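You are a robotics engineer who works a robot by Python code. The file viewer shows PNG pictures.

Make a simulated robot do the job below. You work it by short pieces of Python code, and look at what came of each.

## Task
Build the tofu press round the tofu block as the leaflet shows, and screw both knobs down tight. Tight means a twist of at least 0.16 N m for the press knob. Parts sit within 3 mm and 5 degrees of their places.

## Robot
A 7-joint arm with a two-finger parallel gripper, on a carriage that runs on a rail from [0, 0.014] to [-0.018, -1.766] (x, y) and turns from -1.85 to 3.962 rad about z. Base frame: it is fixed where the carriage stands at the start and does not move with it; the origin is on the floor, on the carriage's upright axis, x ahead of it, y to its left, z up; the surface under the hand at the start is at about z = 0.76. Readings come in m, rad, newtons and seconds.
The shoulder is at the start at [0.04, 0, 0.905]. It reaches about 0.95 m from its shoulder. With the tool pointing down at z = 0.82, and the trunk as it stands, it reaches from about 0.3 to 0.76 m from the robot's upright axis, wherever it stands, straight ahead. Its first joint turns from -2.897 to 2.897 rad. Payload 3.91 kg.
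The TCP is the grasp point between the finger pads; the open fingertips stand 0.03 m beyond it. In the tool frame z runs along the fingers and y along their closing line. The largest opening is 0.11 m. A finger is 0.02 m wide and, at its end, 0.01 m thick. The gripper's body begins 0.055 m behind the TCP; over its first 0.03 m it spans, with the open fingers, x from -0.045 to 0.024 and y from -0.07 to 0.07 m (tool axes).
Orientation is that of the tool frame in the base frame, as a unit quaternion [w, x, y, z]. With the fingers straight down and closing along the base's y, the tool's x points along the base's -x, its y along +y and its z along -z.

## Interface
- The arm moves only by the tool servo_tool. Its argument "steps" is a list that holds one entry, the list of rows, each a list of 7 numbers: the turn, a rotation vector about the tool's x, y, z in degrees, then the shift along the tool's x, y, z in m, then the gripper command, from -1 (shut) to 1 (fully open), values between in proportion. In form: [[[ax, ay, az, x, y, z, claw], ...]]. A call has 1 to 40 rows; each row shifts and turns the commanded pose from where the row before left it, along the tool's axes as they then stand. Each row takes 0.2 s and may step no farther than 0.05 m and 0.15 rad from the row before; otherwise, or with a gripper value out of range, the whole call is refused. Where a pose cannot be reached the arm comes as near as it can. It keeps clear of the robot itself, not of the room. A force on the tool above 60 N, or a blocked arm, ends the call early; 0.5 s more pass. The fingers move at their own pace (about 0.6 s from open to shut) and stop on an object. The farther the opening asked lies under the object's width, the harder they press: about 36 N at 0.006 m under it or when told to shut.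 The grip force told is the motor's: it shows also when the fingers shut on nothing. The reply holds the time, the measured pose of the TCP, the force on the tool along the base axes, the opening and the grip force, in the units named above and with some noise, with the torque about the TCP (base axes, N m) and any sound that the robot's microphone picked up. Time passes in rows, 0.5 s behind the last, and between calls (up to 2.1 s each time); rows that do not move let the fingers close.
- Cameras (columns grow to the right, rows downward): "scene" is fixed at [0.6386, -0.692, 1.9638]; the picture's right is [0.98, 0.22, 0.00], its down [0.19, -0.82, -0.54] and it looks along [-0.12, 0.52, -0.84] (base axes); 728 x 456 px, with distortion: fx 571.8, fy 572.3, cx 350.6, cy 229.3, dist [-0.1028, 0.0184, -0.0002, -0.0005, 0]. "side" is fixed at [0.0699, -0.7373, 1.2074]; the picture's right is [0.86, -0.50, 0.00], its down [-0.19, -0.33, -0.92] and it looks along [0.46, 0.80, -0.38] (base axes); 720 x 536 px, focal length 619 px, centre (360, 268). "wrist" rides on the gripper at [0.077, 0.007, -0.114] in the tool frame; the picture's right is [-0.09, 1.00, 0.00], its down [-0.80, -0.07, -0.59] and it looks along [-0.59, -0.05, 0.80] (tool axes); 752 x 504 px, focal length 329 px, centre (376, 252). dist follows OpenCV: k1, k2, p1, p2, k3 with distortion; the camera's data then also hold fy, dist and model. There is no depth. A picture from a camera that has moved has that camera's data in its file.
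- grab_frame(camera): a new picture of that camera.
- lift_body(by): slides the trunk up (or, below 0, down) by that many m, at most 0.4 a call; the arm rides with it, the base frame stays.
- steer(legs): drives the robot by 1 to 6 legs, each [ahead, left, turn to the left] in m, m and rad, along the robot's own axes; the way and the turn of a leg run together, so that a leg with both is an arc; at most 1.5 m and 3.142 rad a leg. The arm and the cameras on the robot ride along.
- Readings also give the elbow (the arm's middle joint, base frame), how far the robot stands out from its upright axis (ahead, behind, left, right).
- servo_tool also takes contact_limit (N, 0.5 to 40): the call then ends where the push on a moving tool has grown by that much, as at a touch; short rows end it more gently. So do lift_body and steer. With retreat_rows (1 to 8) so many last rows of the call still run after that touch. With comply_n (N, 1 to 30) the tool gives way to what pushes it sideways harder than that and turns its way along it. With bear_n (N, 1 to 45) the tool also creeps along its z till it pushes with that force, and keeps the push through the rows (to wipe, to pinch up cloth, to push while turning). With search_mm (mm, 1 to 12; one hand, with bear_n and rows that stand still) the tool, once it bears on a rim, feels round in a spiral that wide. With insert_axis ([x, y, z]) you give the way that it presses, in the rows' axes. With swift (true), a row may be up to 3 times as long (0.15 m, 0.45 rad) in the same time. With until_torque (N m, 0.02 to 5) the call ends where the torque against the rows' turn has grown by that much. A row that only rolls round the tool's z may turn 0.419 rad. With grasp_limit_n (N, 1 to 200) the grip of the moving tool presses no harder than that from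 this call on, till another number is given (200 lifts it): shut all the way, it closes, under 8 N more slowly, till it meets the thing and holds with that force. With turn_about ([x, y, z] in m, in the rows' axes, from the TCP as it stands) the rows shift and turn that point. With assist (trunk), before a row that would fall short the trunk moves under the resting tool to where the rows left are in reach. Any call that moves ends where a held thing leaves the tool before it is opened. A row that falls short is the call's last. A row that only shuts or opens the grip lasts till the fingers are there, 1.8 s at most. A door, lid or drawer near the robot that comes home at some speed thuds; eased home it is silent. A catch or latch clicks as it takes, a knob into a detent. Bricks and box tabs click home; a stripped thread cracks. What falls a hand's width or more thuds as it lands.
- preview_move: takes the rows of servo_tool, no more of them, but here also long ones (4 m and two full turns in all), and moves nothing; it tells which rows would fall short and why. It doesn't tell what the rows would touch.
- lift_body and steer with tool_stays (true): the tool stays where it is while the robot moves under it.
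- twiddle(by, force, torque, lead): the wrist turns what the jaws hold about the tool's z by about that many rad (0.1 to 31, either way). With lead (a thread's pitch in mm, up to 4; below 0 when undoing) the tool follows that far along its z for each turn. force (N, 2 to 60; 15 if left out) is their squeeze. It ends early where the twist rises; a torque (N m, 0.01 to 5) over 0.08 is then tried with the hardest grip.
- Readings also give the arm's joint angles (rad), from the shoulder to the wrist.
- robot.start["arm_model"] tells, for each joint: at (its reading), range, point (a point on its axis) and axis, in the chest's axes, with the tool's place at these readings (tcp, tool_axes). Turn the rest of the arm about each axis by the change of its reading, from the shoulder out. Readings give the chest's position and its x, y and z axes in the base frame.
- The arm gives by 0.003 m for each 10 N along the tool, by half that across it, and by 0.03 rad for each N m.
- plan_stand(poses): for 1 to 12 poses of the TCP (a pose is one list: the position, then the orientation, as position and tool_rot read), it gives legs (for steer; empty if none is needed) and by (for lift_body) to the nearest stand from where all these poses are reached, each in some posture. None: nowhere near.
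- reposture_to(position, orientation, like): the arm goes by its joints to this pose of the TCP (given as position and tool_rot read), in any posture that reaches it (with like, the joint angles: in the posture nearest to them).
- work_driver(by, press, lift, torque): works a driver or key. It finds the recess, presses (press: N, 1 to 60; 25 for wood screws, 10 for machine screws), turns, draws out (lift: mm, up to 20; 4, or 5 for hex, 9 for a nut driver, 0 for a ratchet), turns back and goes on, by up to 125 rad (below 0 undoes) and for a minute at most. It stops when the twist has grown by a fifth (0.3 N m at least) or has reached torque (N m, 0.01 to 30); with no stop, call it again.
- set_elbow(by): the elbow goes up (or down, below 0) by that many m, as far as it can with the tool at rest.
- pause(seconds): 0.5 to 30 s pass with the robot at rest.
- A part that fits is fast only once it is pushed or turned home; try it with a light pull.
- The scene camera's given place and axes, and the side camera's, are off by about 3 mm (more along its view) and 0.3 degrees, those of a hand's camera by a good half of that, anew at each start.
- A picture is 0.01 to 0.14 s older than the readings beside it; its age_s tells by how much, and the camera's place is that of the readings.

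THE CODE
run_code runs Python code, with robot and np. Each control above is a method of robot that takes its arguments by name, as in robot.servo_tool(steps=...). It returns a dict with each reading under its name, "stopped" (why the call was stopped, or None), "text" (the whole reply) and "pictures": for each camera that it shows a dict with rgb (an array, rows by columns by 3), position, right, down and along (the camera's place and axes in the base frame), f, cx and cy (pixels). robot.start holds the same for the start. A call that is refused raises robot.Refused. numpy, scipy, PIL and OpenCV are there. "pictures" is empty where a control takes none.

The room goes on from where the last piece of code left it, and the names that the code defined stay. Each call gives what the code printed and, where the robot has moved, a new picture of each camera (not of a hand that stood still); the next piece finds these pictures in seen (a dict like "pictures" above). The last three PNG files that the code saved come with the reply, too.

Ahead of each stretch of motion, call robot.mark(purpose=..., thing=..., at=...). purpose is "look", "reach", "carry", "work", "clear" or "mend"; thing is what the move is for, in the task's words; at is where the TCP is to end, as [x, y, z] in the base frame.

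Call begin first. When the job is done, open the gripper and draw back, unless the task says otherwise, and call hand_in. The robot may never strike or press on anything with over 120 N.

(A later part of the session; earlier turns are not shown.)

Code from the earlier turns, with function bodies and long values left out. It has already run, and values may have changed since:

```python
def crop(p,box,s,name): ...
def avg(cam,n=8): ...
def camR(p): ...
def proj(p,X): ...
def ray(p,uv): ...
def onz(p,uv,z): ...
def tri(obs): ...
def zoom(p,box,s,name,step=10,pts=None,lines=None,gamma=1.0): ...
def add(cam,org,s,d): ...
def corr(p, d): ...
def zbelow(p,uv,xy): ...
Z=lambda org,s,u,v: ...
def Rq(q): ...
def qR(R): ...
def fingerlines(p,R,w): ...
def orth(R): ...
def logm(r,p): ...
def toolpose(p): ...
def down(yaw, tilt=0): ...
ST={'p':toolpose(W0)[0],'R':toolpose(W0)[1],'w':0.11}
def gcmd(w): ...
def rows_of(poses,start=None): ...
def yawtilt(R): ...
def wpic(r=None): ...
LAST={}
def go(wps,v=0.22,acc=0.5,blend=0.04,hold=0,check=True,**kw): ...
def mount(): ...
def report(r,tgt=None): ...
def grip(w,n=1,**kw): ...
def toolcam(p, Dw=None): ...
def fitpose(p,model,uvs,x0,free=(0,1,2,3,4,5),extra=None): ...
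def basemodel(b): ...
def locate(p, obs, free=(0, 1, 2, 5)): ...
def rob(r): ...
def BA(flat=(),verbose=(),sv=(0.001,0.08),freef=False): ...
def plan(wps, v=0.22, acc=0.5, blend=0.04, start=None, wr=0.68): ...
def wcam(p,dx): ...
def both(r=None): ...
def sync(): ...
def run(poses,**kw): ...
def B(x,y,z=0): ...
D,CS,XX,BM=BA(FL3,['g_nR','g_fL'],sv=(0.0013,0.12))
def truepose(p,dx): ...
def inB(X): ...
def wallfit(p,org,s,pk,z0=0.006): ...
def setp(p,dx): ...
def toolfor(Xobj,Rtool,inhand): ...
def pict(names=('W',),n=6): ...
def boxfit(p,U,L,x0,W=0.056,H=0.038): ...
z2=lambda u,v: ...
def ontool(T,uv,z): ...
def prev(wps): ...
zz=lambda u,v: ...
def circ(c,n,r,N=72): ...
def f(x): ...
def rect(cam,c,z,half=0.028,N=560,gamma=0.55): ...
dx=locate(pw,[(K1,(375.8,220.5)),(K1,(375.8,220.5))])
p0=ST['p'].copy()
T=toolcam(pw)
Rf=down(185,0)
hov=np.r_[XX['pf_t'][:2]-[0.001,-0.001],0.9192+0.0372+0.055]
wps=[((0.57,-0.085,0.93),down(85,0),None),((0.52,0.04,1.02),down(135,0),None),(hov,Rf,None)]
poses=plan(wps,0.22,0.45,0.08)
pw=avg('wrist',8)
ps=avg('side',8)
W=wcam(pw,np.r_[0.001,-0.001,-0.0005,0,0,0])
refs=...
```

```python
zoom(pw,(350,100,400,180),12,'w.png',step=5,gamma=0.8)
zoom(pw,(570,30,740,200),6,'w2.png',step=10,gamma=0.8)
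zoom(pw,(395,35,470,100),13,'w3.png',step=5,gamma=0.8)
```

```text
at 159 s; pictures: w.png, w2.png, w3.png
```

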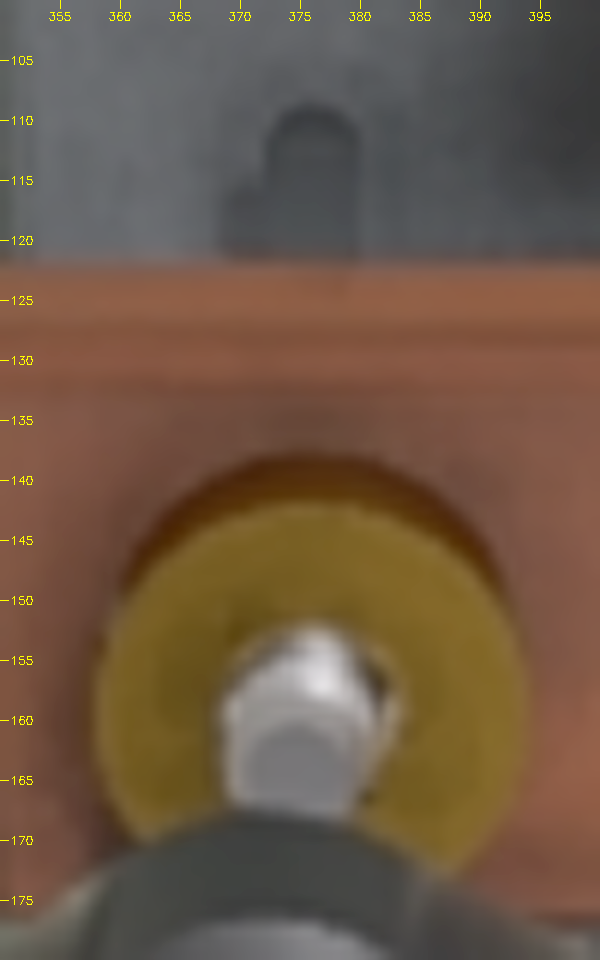

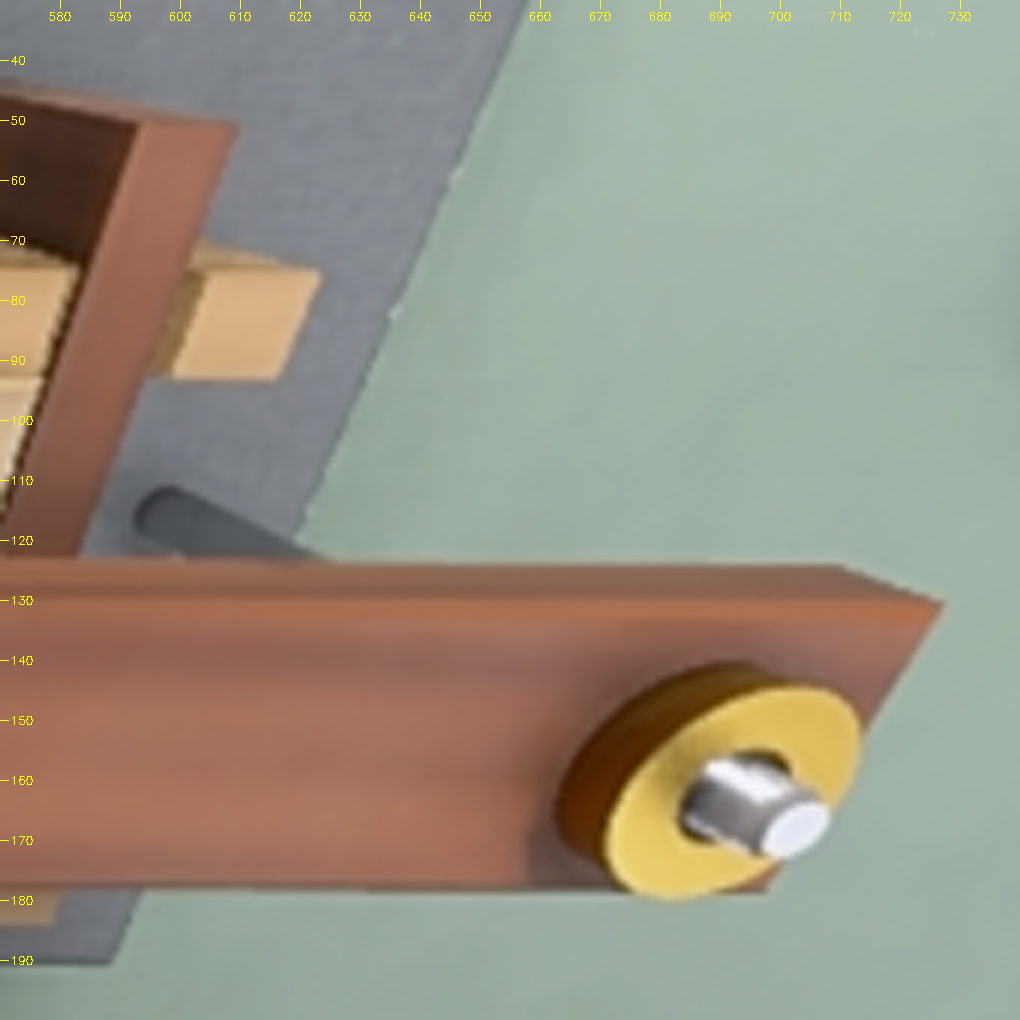

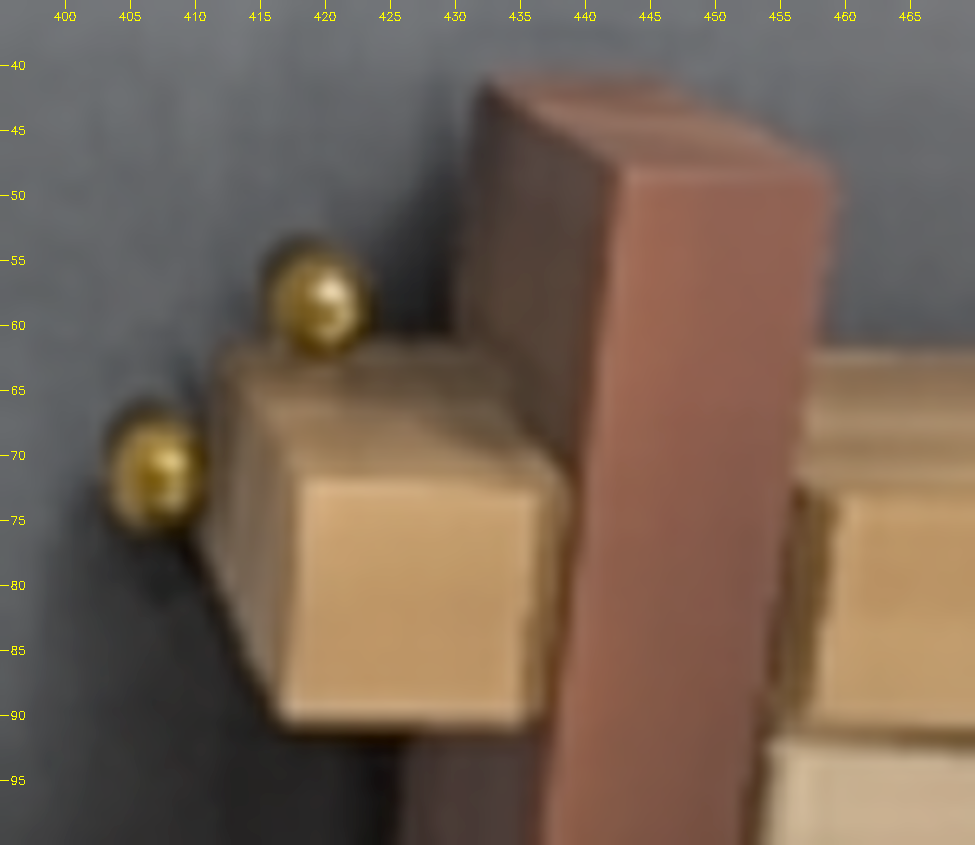

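```python
obs=[('pf_t',(374.4,164.3)),('pf_t',(374.4,164.3)),('pf_b',(376.1,112.3)),('pn_t',(702.5,167.3)),('pn_b',(597.5,115.0)),('g_fRe',(407.2,71.8)),('g_fRo',(419.8,58.7))]
dx=locate(pw,obs);W=wcam(pw,dx);tp,tR=truepose(pw,dx)
pf=onz(W,(374.4,164.3),0.9192);print('post',pf.round(4))
KB=np.array([-0.0001,-0.0002,0.0372])
b=tp+tR.apply(KB);print('hub bottom',b.round(4),((b-pf)*1000).round(1))
REG={'a':onz(W,(418.2,71.7),0.8506),'b':onz(W,(416.5,90.7),0.8506),'c':onz(W,(442.7,47.8),0.8506),'d':onz(W,(459.2,48.0),0.8506),'e':onz(W,(623.3,75.3),0.8506),'f':onz(W,(616,93.3),0.8506),'g':onz(W,(609.7,51),0.8506)}
print({k_:inB(v).round(4) for k_,v in REG.items()})
S=corr(ps,D['S']);print(proj(S,[b,pf]).round(1))
setp(pw,dx)
tg=toolfor(pf+[0,0,0.003],Rf,KB)
r=go([(tg+[0,0,0.02],Rf,None),(tg,Rf,None)],v=0.09,acc=0.3,blend=0.01,hold=2)
pw=avg('wrist',8);ps=avg('side',8)
W=wcam(pw,dx)
zoom(W,(320,30,500,200),6,'w.png',pts=list(REG.values())+[XX['pf_b']],gamma=0.8)
zoom(W,(590,30,752,230),5,'w2.png',pts=list(REG.values())+[XX['pn_b'],XX['pn_t']],gamma=0.8)
zoom(ps,(250,180,300,230),16,'s.png',step=5,gamma=0.6)
```

```text
locate d= [ 3.  -0.6 -0.8] [ 0.08 -0.04 -0.06] rms 0.27 -> [0.4281 0.1378 1.0113] [-175.19    0.22    0.47]
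post [0.4233 0.1386 0.9192]
hub bottom [0.4279 0.1383 0.9741] [ 4.6 -0.3 54.9]
{'a': array([0.043 , 0.0739, 0.059 ]), 'b': array([0.0303, 0.0741, 0.059 ]), 'c': array([0.058, 0.058, 0.059]), 'd': array([0.0579, 0.0464, 0.059 ]), 'e': array([ 0.0419, -0.0758,  0.059 ]), 'f': array([ 0.0299, -0.0758,  0.059 ]), 'g': array([ 0.057 , -0.0593,  0.059 ])}
[[274.3 174. ]
 [273.3 208.6]]
t=160.5 stop=None p=[0.4198 0.1398 0.9608] rd=[-0.4  0.  -0.5] ypr=[-1.7482e+02 -1.5000e-01 -7.0000e-02] F=[-0.2, 0.1, -0.2] T=[0.03, 0.01, -0.04] w=0.0352 g=28.6 err=[-3.7  1.4  1.4] rerr=[-0.07 -0.15  0.18]
    mean force: [-0.08, -0.17, -0.74] | joint angles: [-0.323, 0.675, 0.906, 1.288, -0.522, 1.419, -2.037] | joints allow a turn about the tool's z of: [5.585, -1.222]
at 161 s; pictures: scene, wrist, side, w.png, w2.png, s.png
```

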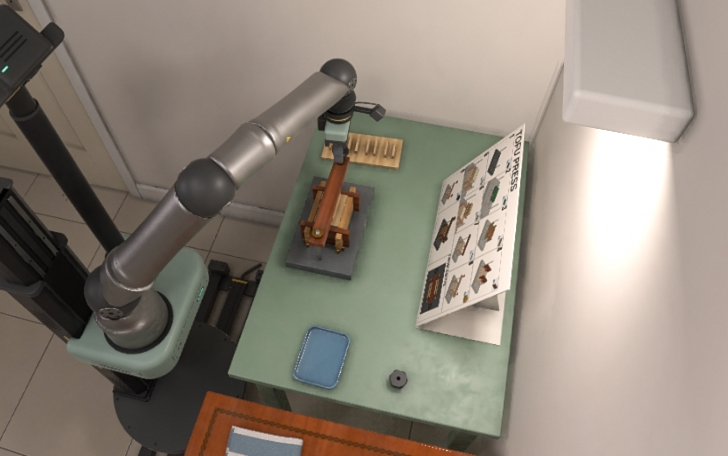

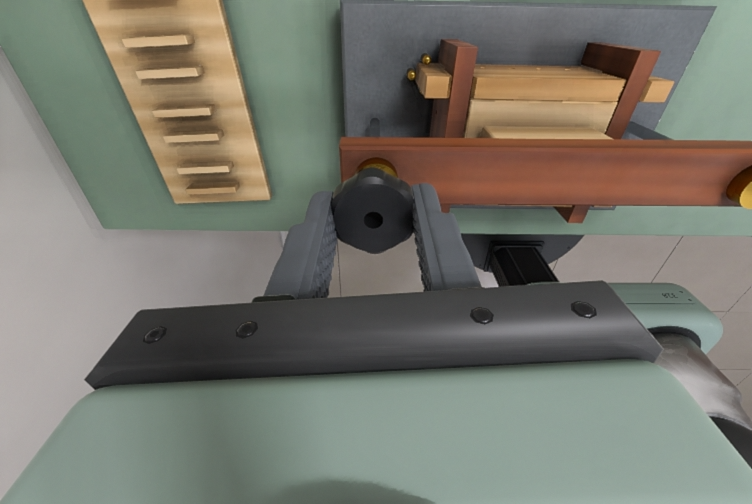

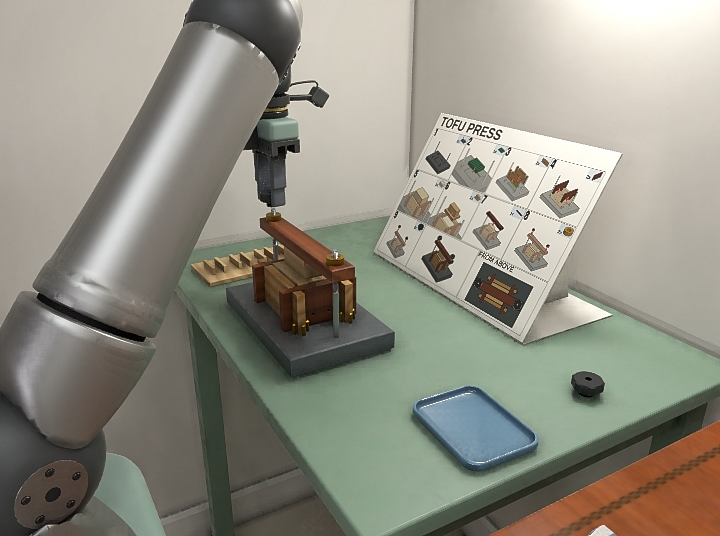

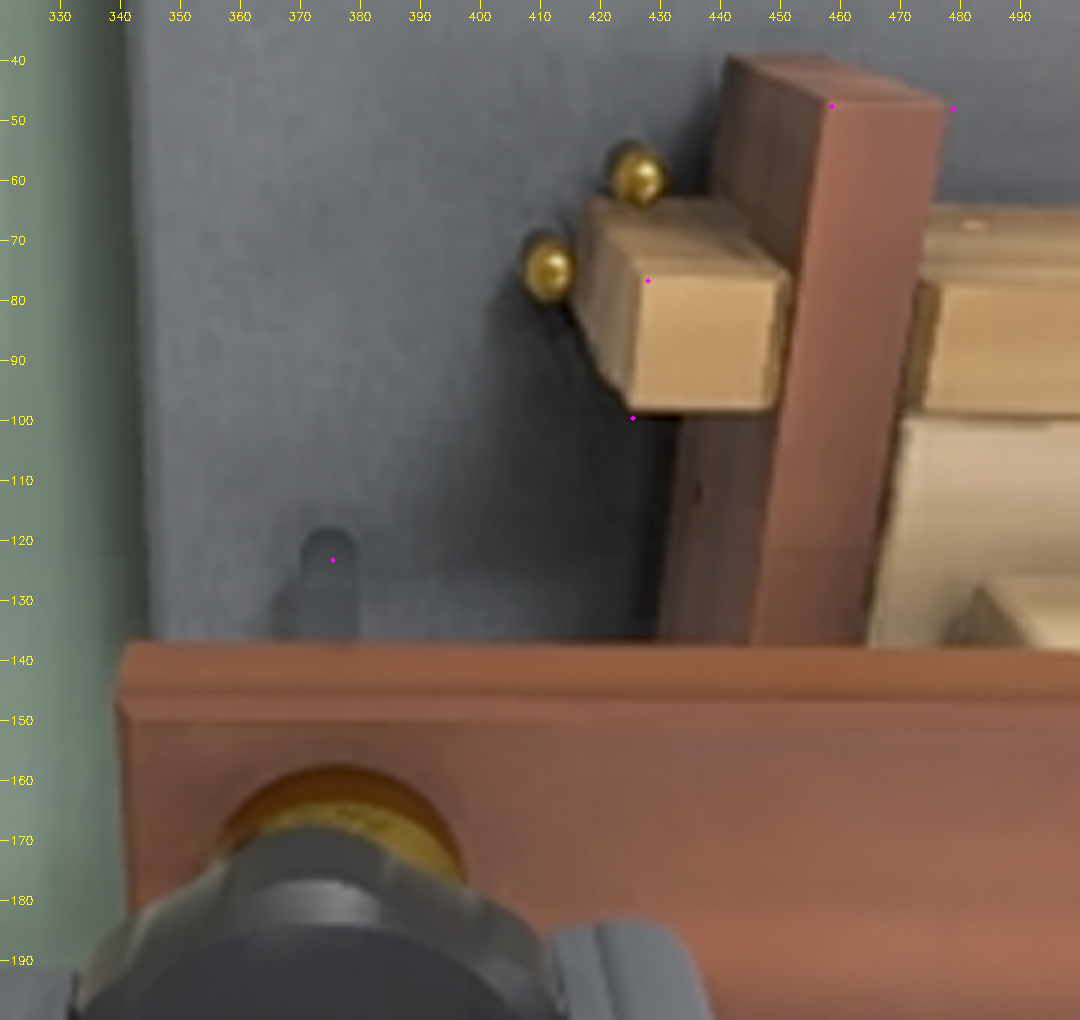

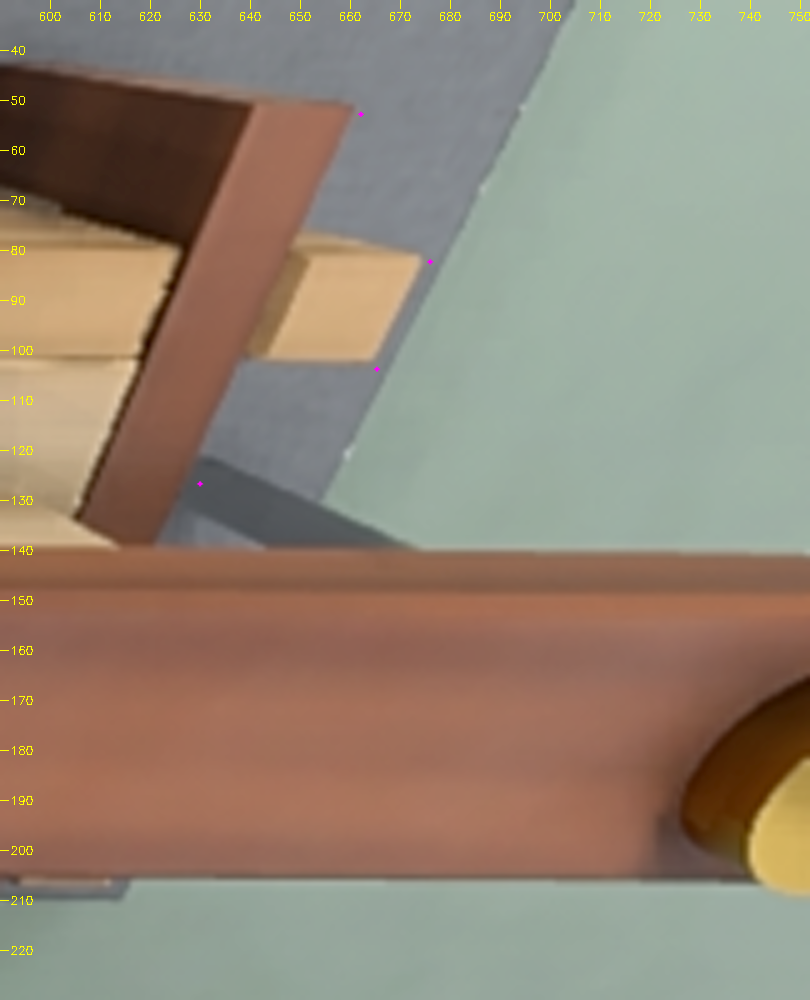

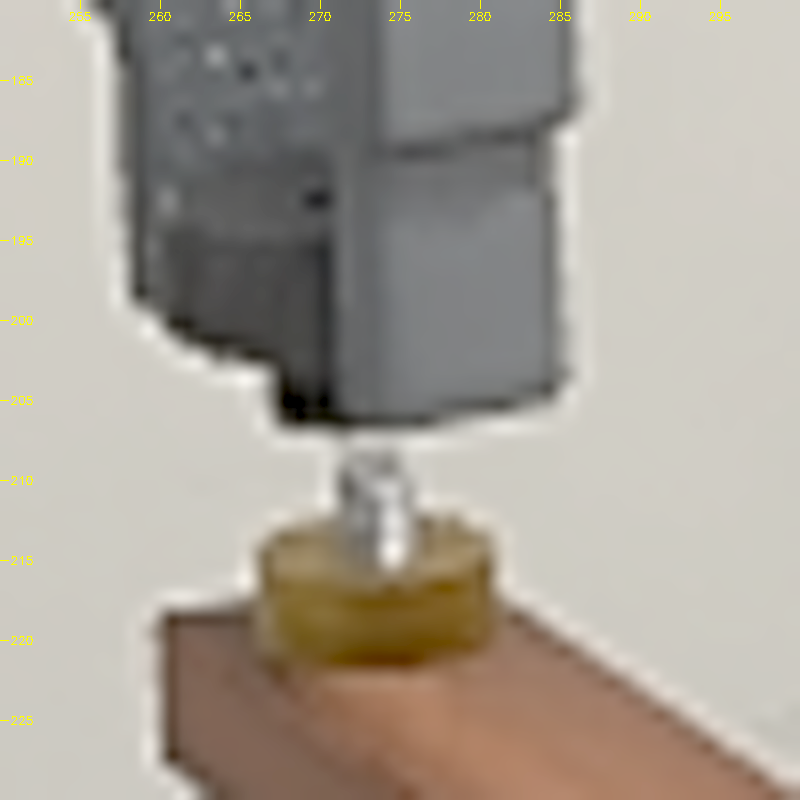

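```python
obs=[(REG['a'],(427.2,75.8)),(REG['b'],(424.6,98.5)),(REG['c'],(457.8,46.6)),(REG['d'],(478.2,46.8)),(REG['e'],(674.8,81.0)),(REG['f'],(664.3,102.3)),(REG['g'],(661.0,51.0)),('pf_b',(375.0,122.2)),('g_fRe',(411.7,75.2)),('g_fRo',(426.4,59.7))]
dx=locate(pw,obs);W=wcam(pw,dx);tp,tR=truepose(pw,dx)
b=tp+tR.apply(KB);print('hub bottom',b.round(4),((b-pf)*1000).round(1))
S=corr(ps,D['S']);print(proj(S,[b,pf]).round(1))
# fingers outline in the side picture
L=[]
for sy in (-1,1):
    c=[tp+tR.apply([x,sy*y,0.030]) for x,y in((-.01,.0176),(.01,.0176),(.01,.0276),(-.01,.0276))]
    L+=[(c[i],c[(i+1)%4]) for i in range(4)]
zoom(S,(250,180,300,230),16,'s.png',step=5,gamma=0.6,lines=L,pts=list(circ(b,[0,0,1],0.0095,16))+[pf])
```

```text
locate d= [ 2.5 -0.9 -0.4] [-0.05  0.02 -0.08] rms 0.24 -> [0.4222 0.1389 0.9604] [-1.749e+02 -1.300e-01 -1.200e-01]
hub bottom [0.4222 0.139  0.9232] [-1.1  0.4  4. ]
[[272.4 206.2]
 [273.3 208.6]]
at 161 s; pictures: s.png
```

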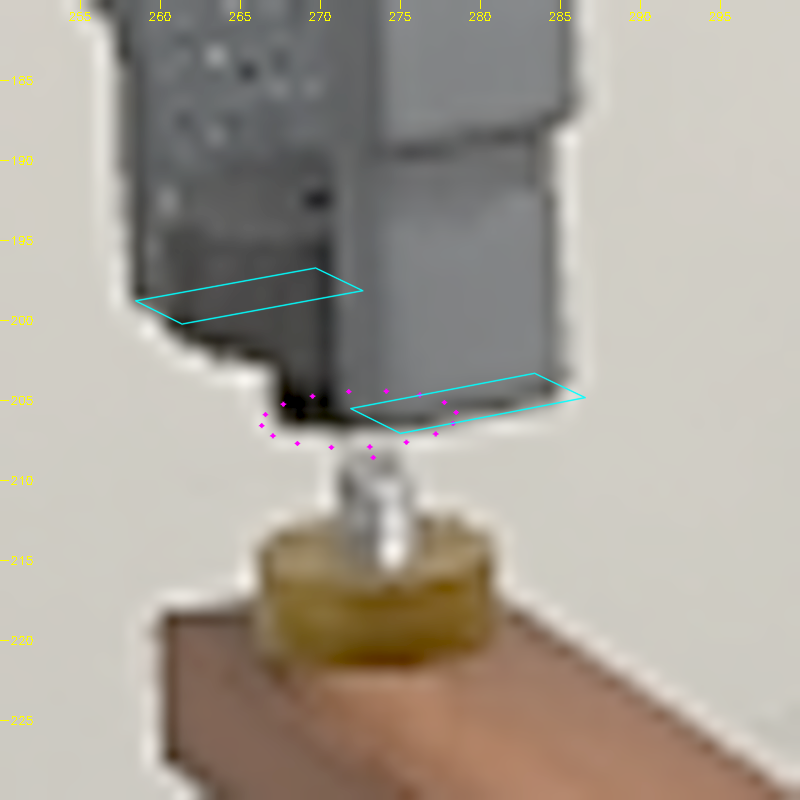

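```python
setp(pw,dx);p0=ST['p'].copy();z_hover=toolpose(pw)[0][2]
r=go([(p0+[0.0014,-0.0004,-0.002],Rf,None),(p0+[0.0014,-0.0004,-0.012],Rf,None)],v=0.012,acc=0.2,blend=0.001,hold=1,contact_limit=3)
def look_far():
    global pw,ps
    pw=avg('wrist',8);ps=avg('side',8)
    zoom(wcam(pw,dx),(320,30,500,200),6,'w.png',pts=list(REG.values())+[XX['pf_b']],gamma=0.8)
    zoom(ps,(250,180,300,230),16,'s.png',step=5,gamma=0.6)
look_far();print('sunk',(z_hover-toolpose(pw)[0][2])*1000)
```

```text
t=161.9 stop=stopped in row 5: the force on the tool changed by as much as was asked; the commanded pose now lies on the row's line, as far along as the tool got p=[0.4209 0.1391 0.955 ] rd=[ 0.9  0.7 -0.8] ypr=[-1.7487e+02 -1.4000e-01 -1.5000e-01] F=[-1.0, -1.0, -0.8] T=[-0.02, 0.03, 0.0] w=0.0346 g=25.5 err=[-2.8  0.6  6.6] rerr=[-0.15 -0.14  0.13]
    joint angles: [-0.323, 0.682, 0.902, 1.293, -0.525, 1.41, -2.037] | joints allow a turn about the tool's z of: [5.585, -1.222] | stopped in row 5: the force on the tool changed by as much as was asked; the commanded pose now lies on the row's line, as far along as the tool got
sunk 5.782911363137577
at 162 s; pictures: scene, wrist, side, w.png, s.png
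```

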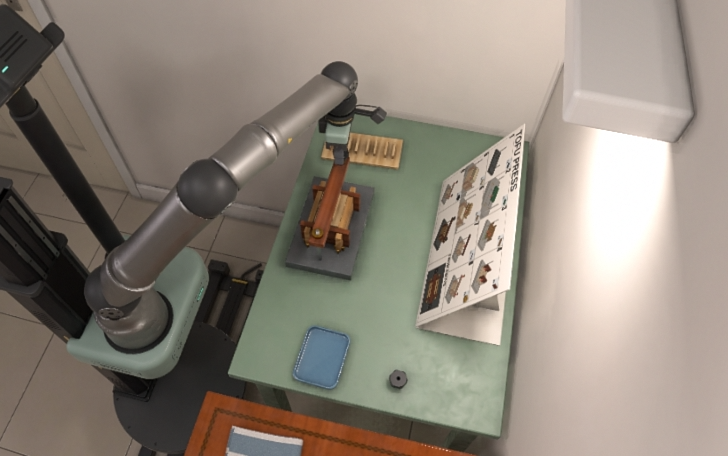

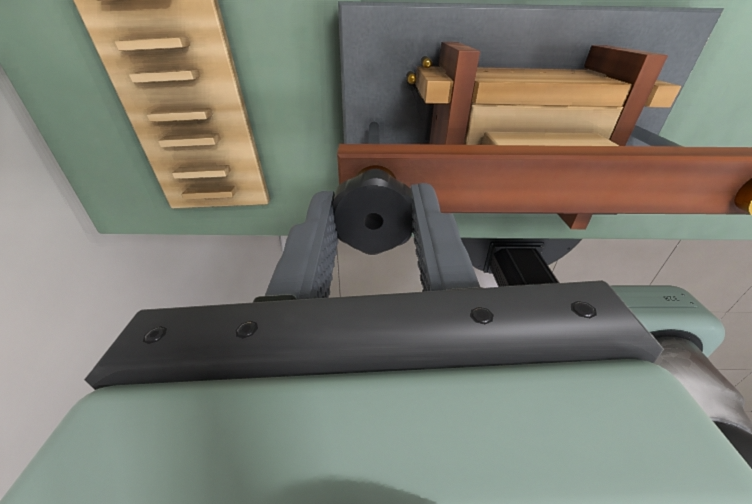

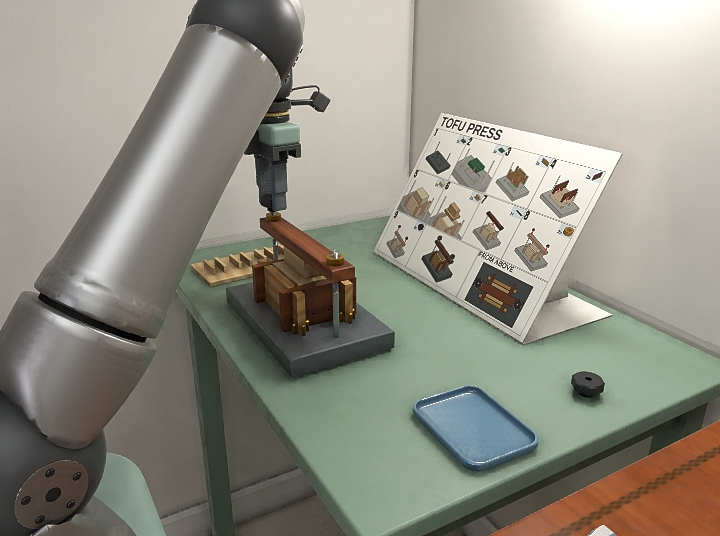

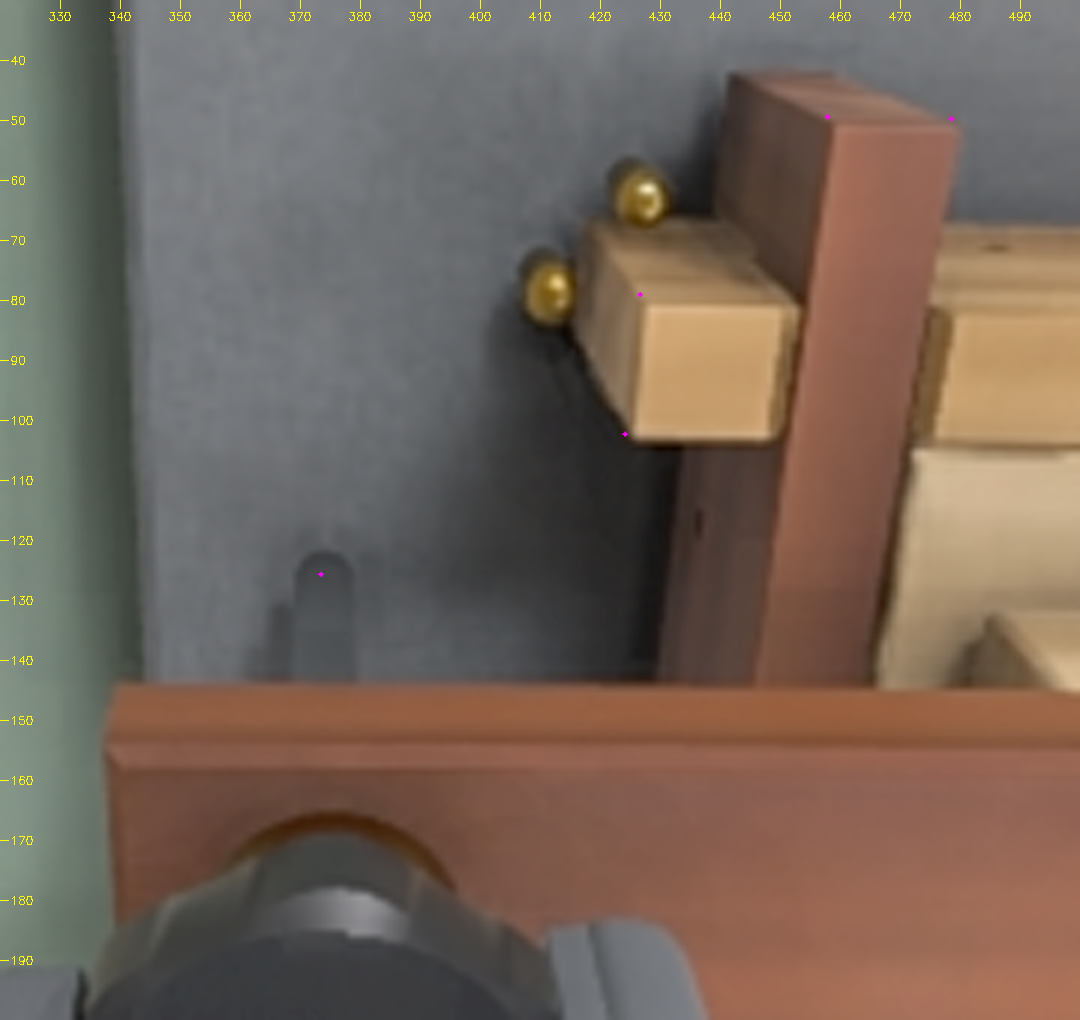

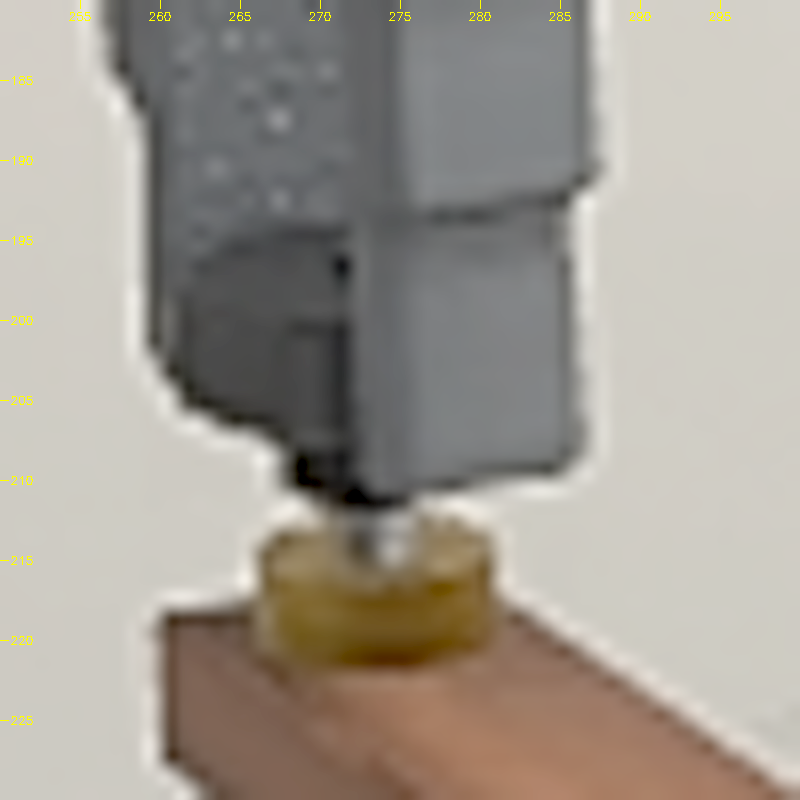

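```python
zoom(pw,(290,150,460,300),6,'w2.png',step=10,gamma=0.6)
obs=[(REG['a'],(427.8,80.6)),(REG['b'],(425.3,103.4)),(REG['c'],(459.0,50.8)),(REG['d'],(480.0,51.2)),('pf_b',(374.2,126.0)),('g_fRe',(412.0,78.7)),('g_fRo',(426.9,63.2))]
dx2=locate(pw,obs);tp,tR=truepose(pw,dx2)
b=tp+tR.apply(KB);print('hub bottom',b.round(4),((b-pf)*1000).round(1))
```

```text
locate d= [ 3.  -0.4 -0.6] [-0.05  0.08  0.04] rms 0.27 -> [0.4239 0.1387 0.9544] [-1.7484e+02 -6.0000e-02 -2.1000e-01]
hub bottom [0.4238 0.1388 0.9172] [ 0.5  0.2 -2. ]
at 162 s; pictures: w2.png
```

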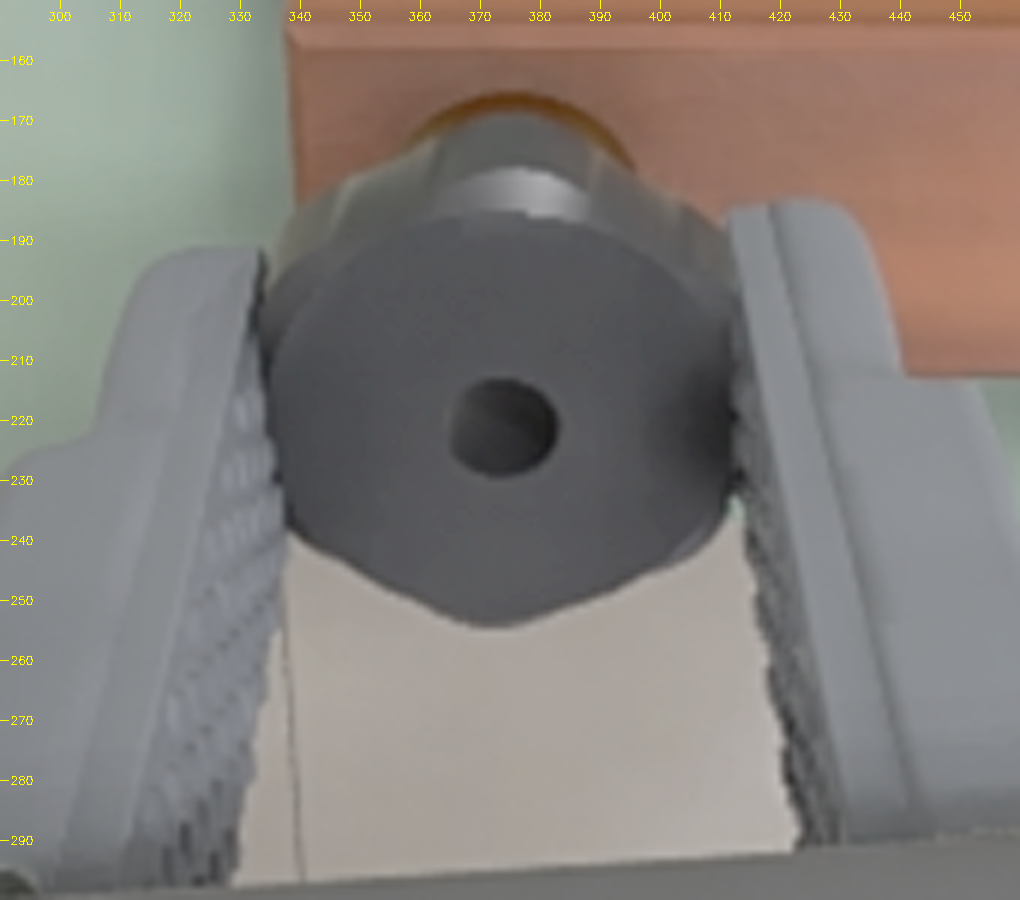

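```python
robot.mark(purpose='work',thing='first knob',at=[0.4234,0.1386,0.947])
z0=toolpose(pw)[0][2]
rows=[[0,0,a,0,0,0,-1] for a in [0,8,16,20,20,20,20,20,20,20,20,20,20,20,16,8,0,0]]
print(robot.preview_move(steps=[rows])['text'])
r=robot.servo_tool(steps=[rows],bear_n=4,until_torque=0.15)
report(r);sync();print('sunk',(z0-LAST['p'][2])*1000)
pw=avg('wrist',8);ps=avg('side',8)
zoom(pw,(290,130,460,280),6,'w2.png',step=10,gamma=0.6);zoom(ps,(250,180,300,230),16,'s.png',step=5,gamma=0.6)
```

```text
every row is in reach
t=165.8 stop=None p=[0.4219 0.1394 0.9524] rd=[-0.6 -0.9 -1.4] ypr=[-8.278e+01 -2.800e-01  1.000e-02] F=[2.9, -3.3, 4.7] T=[-0.05, -0.05, 0.04] w=0.0346 g=25.2
    mean force: [2.08, -3.38, 3.75] | joint angles: [-0.901, 0.532, -0.079, 1.304, 0.038, 1.306, 2.269] | joints allow a turn about the tool's z of: [0.873, -5.76]
sunk 2.622209176950663
at 166 s; pictures: scene, wrist, side, w2.png, s.png
```

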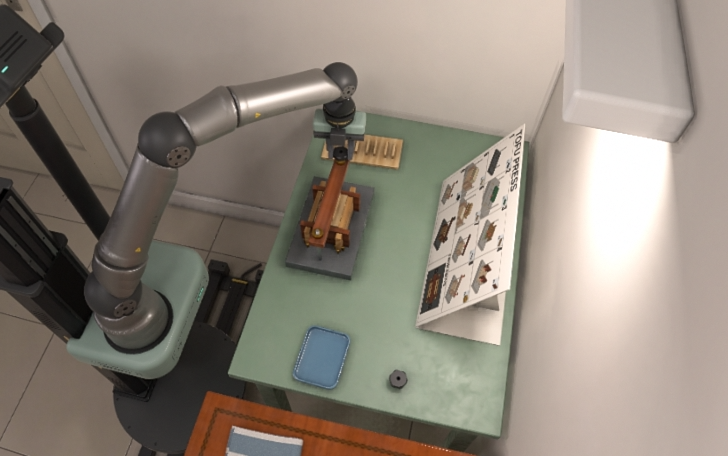

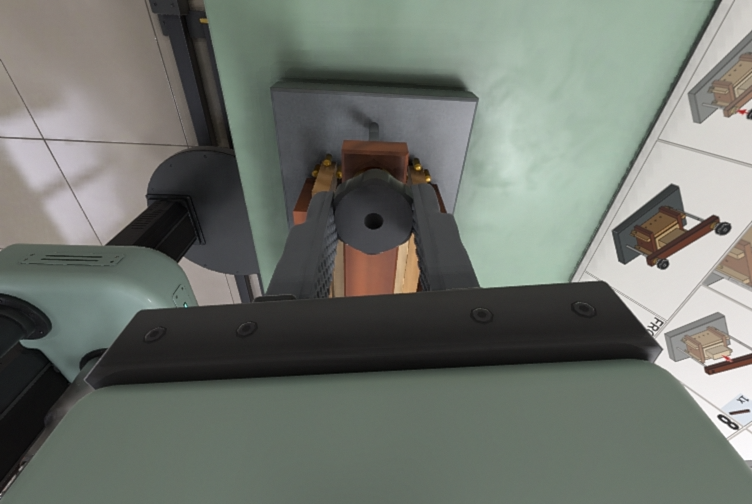

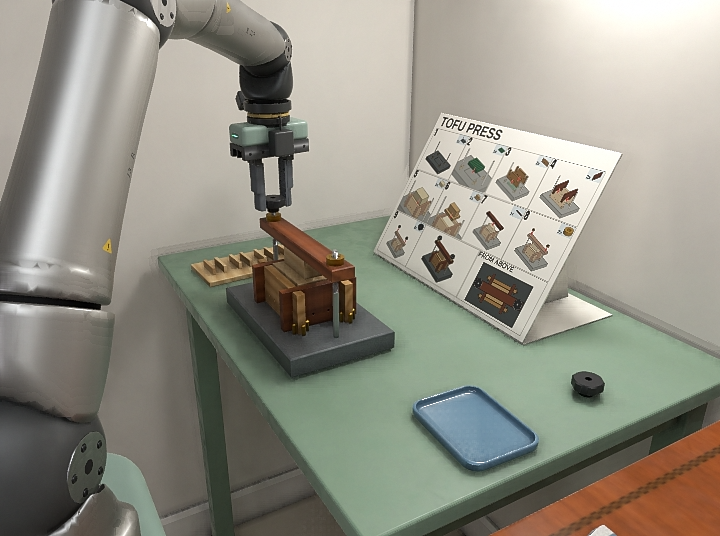

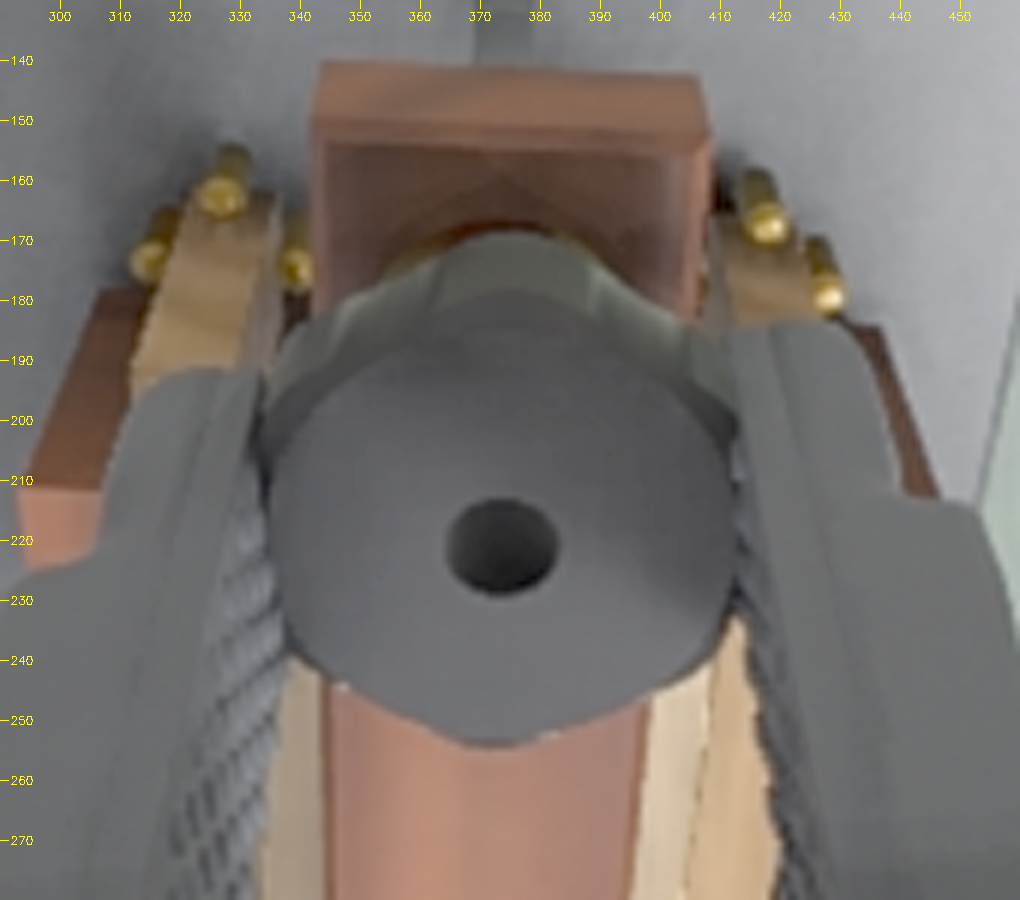

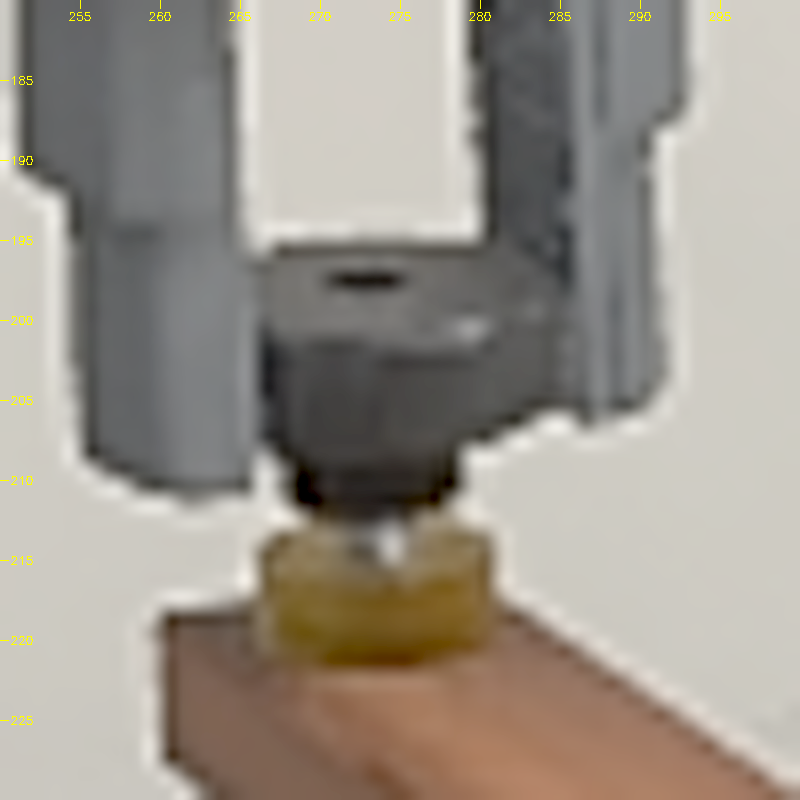

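```python
r=robot.twiddle(by=25,force=15,lead=1.25,torque=0.07)
print(r['text'])
pw=avg('wrist',8);ps=avg('side',8);print(toolpose(pw)[0],yawtilt(toolpose(pw)[1]))
zoom(pw,(290,130,460,280),6,'w2.png',step=10,gamma=0.6);zoom(ps,(250,180,300,230),16,'s.png',step=5,gamma=0.6)
```

```text
clock: 227.6
position: [0.4222, 0.1408, 0.9475]
tool_rot: [-0.006, 0.837, 0.548, -0.002]
contact_force: [0.0, 0.3, 0.1]
mean force: [0.2, 0.39, -0.08]
ft_torque: [0.03, -0.01, 0.02]
gripper_width: 0.0535
grasp_force: 0.0
joint angles: [-1.002, 0.546, -0.248, 1.306, 0.145, 1.307, 2.737]
elbow: [0.1665, -0.1114, 1.2104]
trunk travel left (down, up): [-0.35, 0.24]
robot x, y, heading: [-0.0062, -0.2972, -0.006]
stands out: [0.488, 0.209, 0.532, 1.679]
chest position: [-0.0029, -0.2988, 0.9051]
chest axes: [[1.0, 0.0015, 0.0], [-0.0015, 1.0, 0.0], [0.0, 0.0, 1.0]]
fingers rolled: 16.232
strokes: 6
[0.42130969 0.14003876 0.94878552] [-113.71    0.41    0.41]
at 228 s; pictures: scene, wrist, side, w2.png, s.png
```

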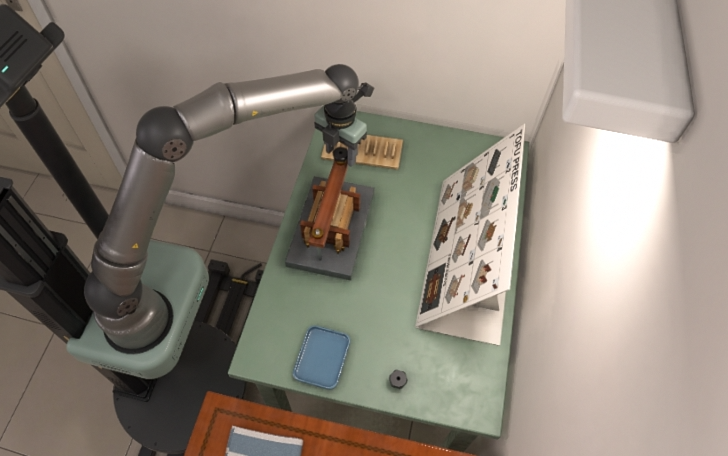

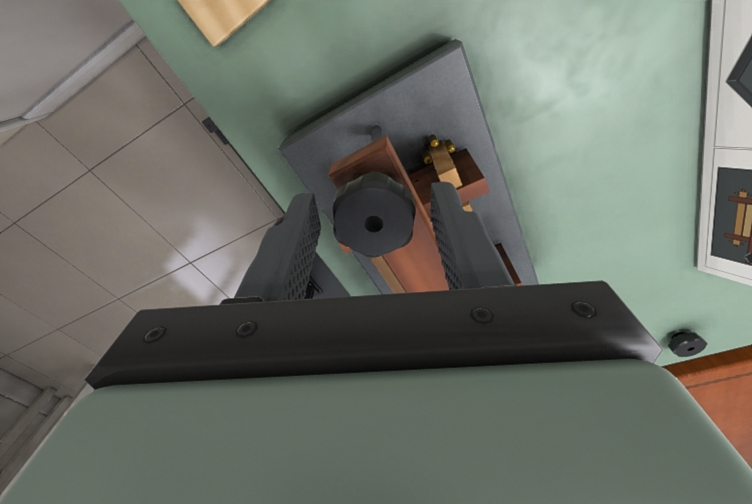

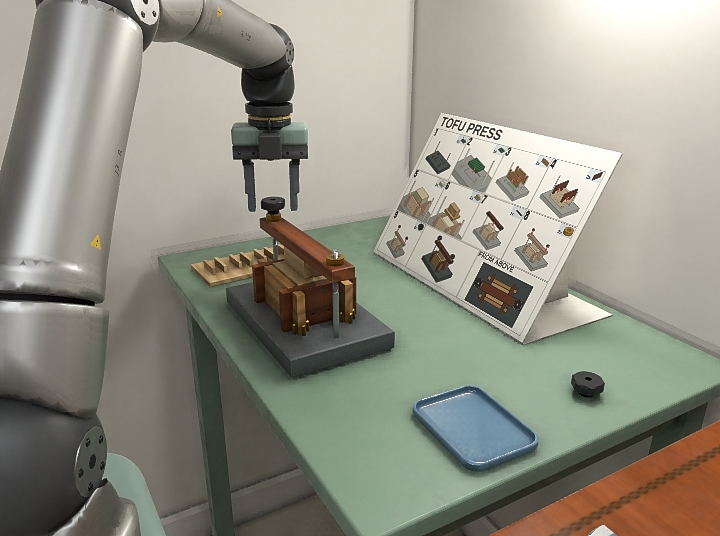

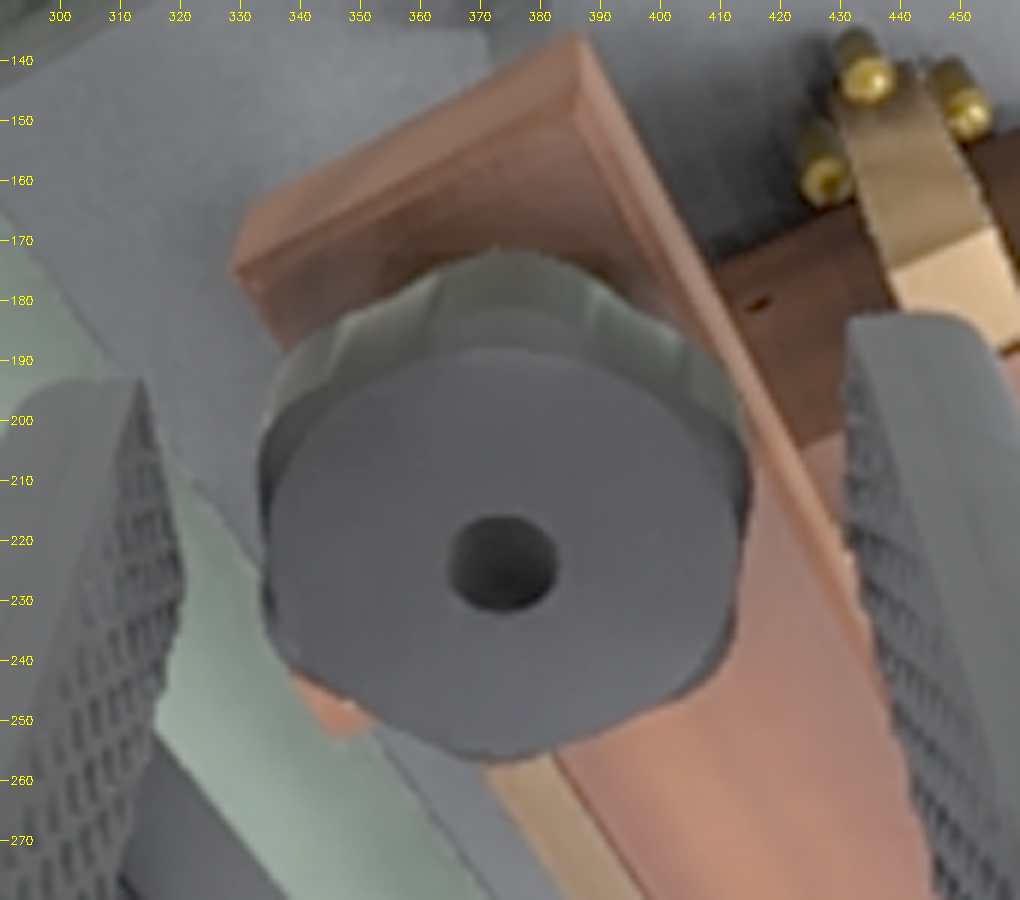

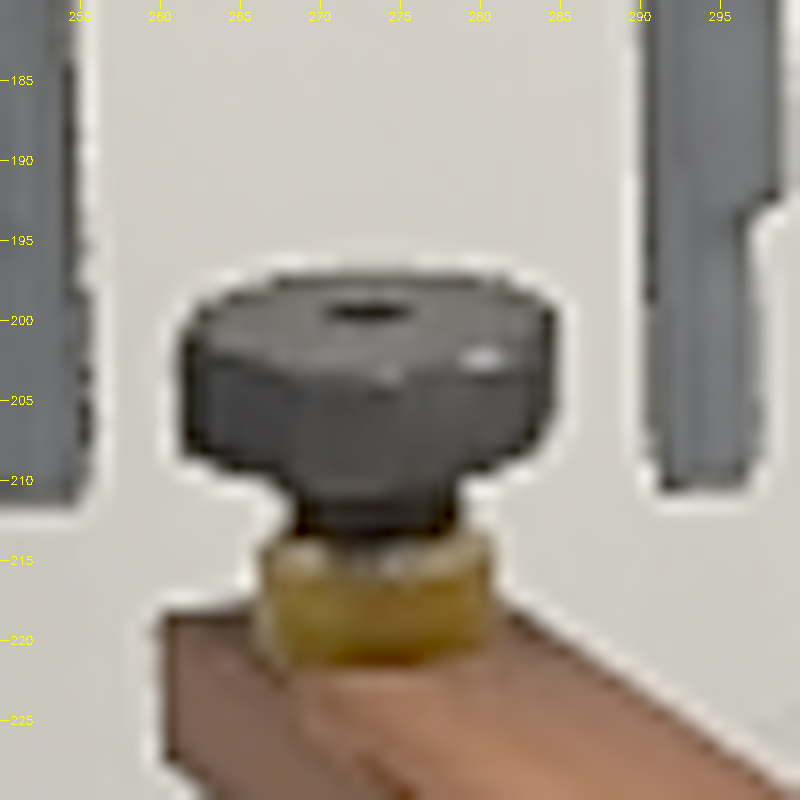

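```python
sync();LAST.update(p=toolpose(pw)[0],R=toolpose(pw)[1])
ps=avg('side',24);S=corr(ps,D['S'])
def zat(S,xy,v):
    zs=np.linspace(0.85,0.98,1301);u=proj(S,np.c_[np.full(len(zs),xy[0]),np.full(len(zs),xy[1]),zs]);return zs[np.argmin(abs(u[:,1]-v))]
def holec(ps,box):
    x0,y0,x1,y1=box;g=ps['rgb'][y0:y1,x0:x1].astype(float).mean(2);w=np.clip(np.median(g)-g-4,0,None)
    Y,X=np.mgrid[y0:y1,x0:x1];return ((X+.5)*w).sum()/w.sum(),((Y+.5)*w).sum()/w.sum()
h=holec(ps,(268,198,279,202));print(h,zat(S,pf,h[1]))
pts=np.vstack([circ(np.r_[pf[:2],0.909],[0,0,1],0.012,24),circ(np.r_[pf[:2],0.901],[0,0,1],0.012,24),circ(np.r_[pf[:2],zat(S,pf,h[1])-0.0212],[0,0,1],0.008,24)])
zoom(S,(255,192,292,226),26,'s.png',step=5,gamma=0.6,pts=pts)
h2=holec(ps,(582,375,595,383));k2=XX['K2']
zoom(S,(565,365,612,403),20,'s2.png',step=5,gamma=0.6,pts=np.vstack([circ(np.r_[onz(S,h2,0.7812)[:2],0.760],[0,0,1],0.008,24)]))
```

```text
(np.float64(272.9831398562742), np.float64(199.54035378662246)) 0.9339
at 228 s; pictures: s.png, s2.png
```

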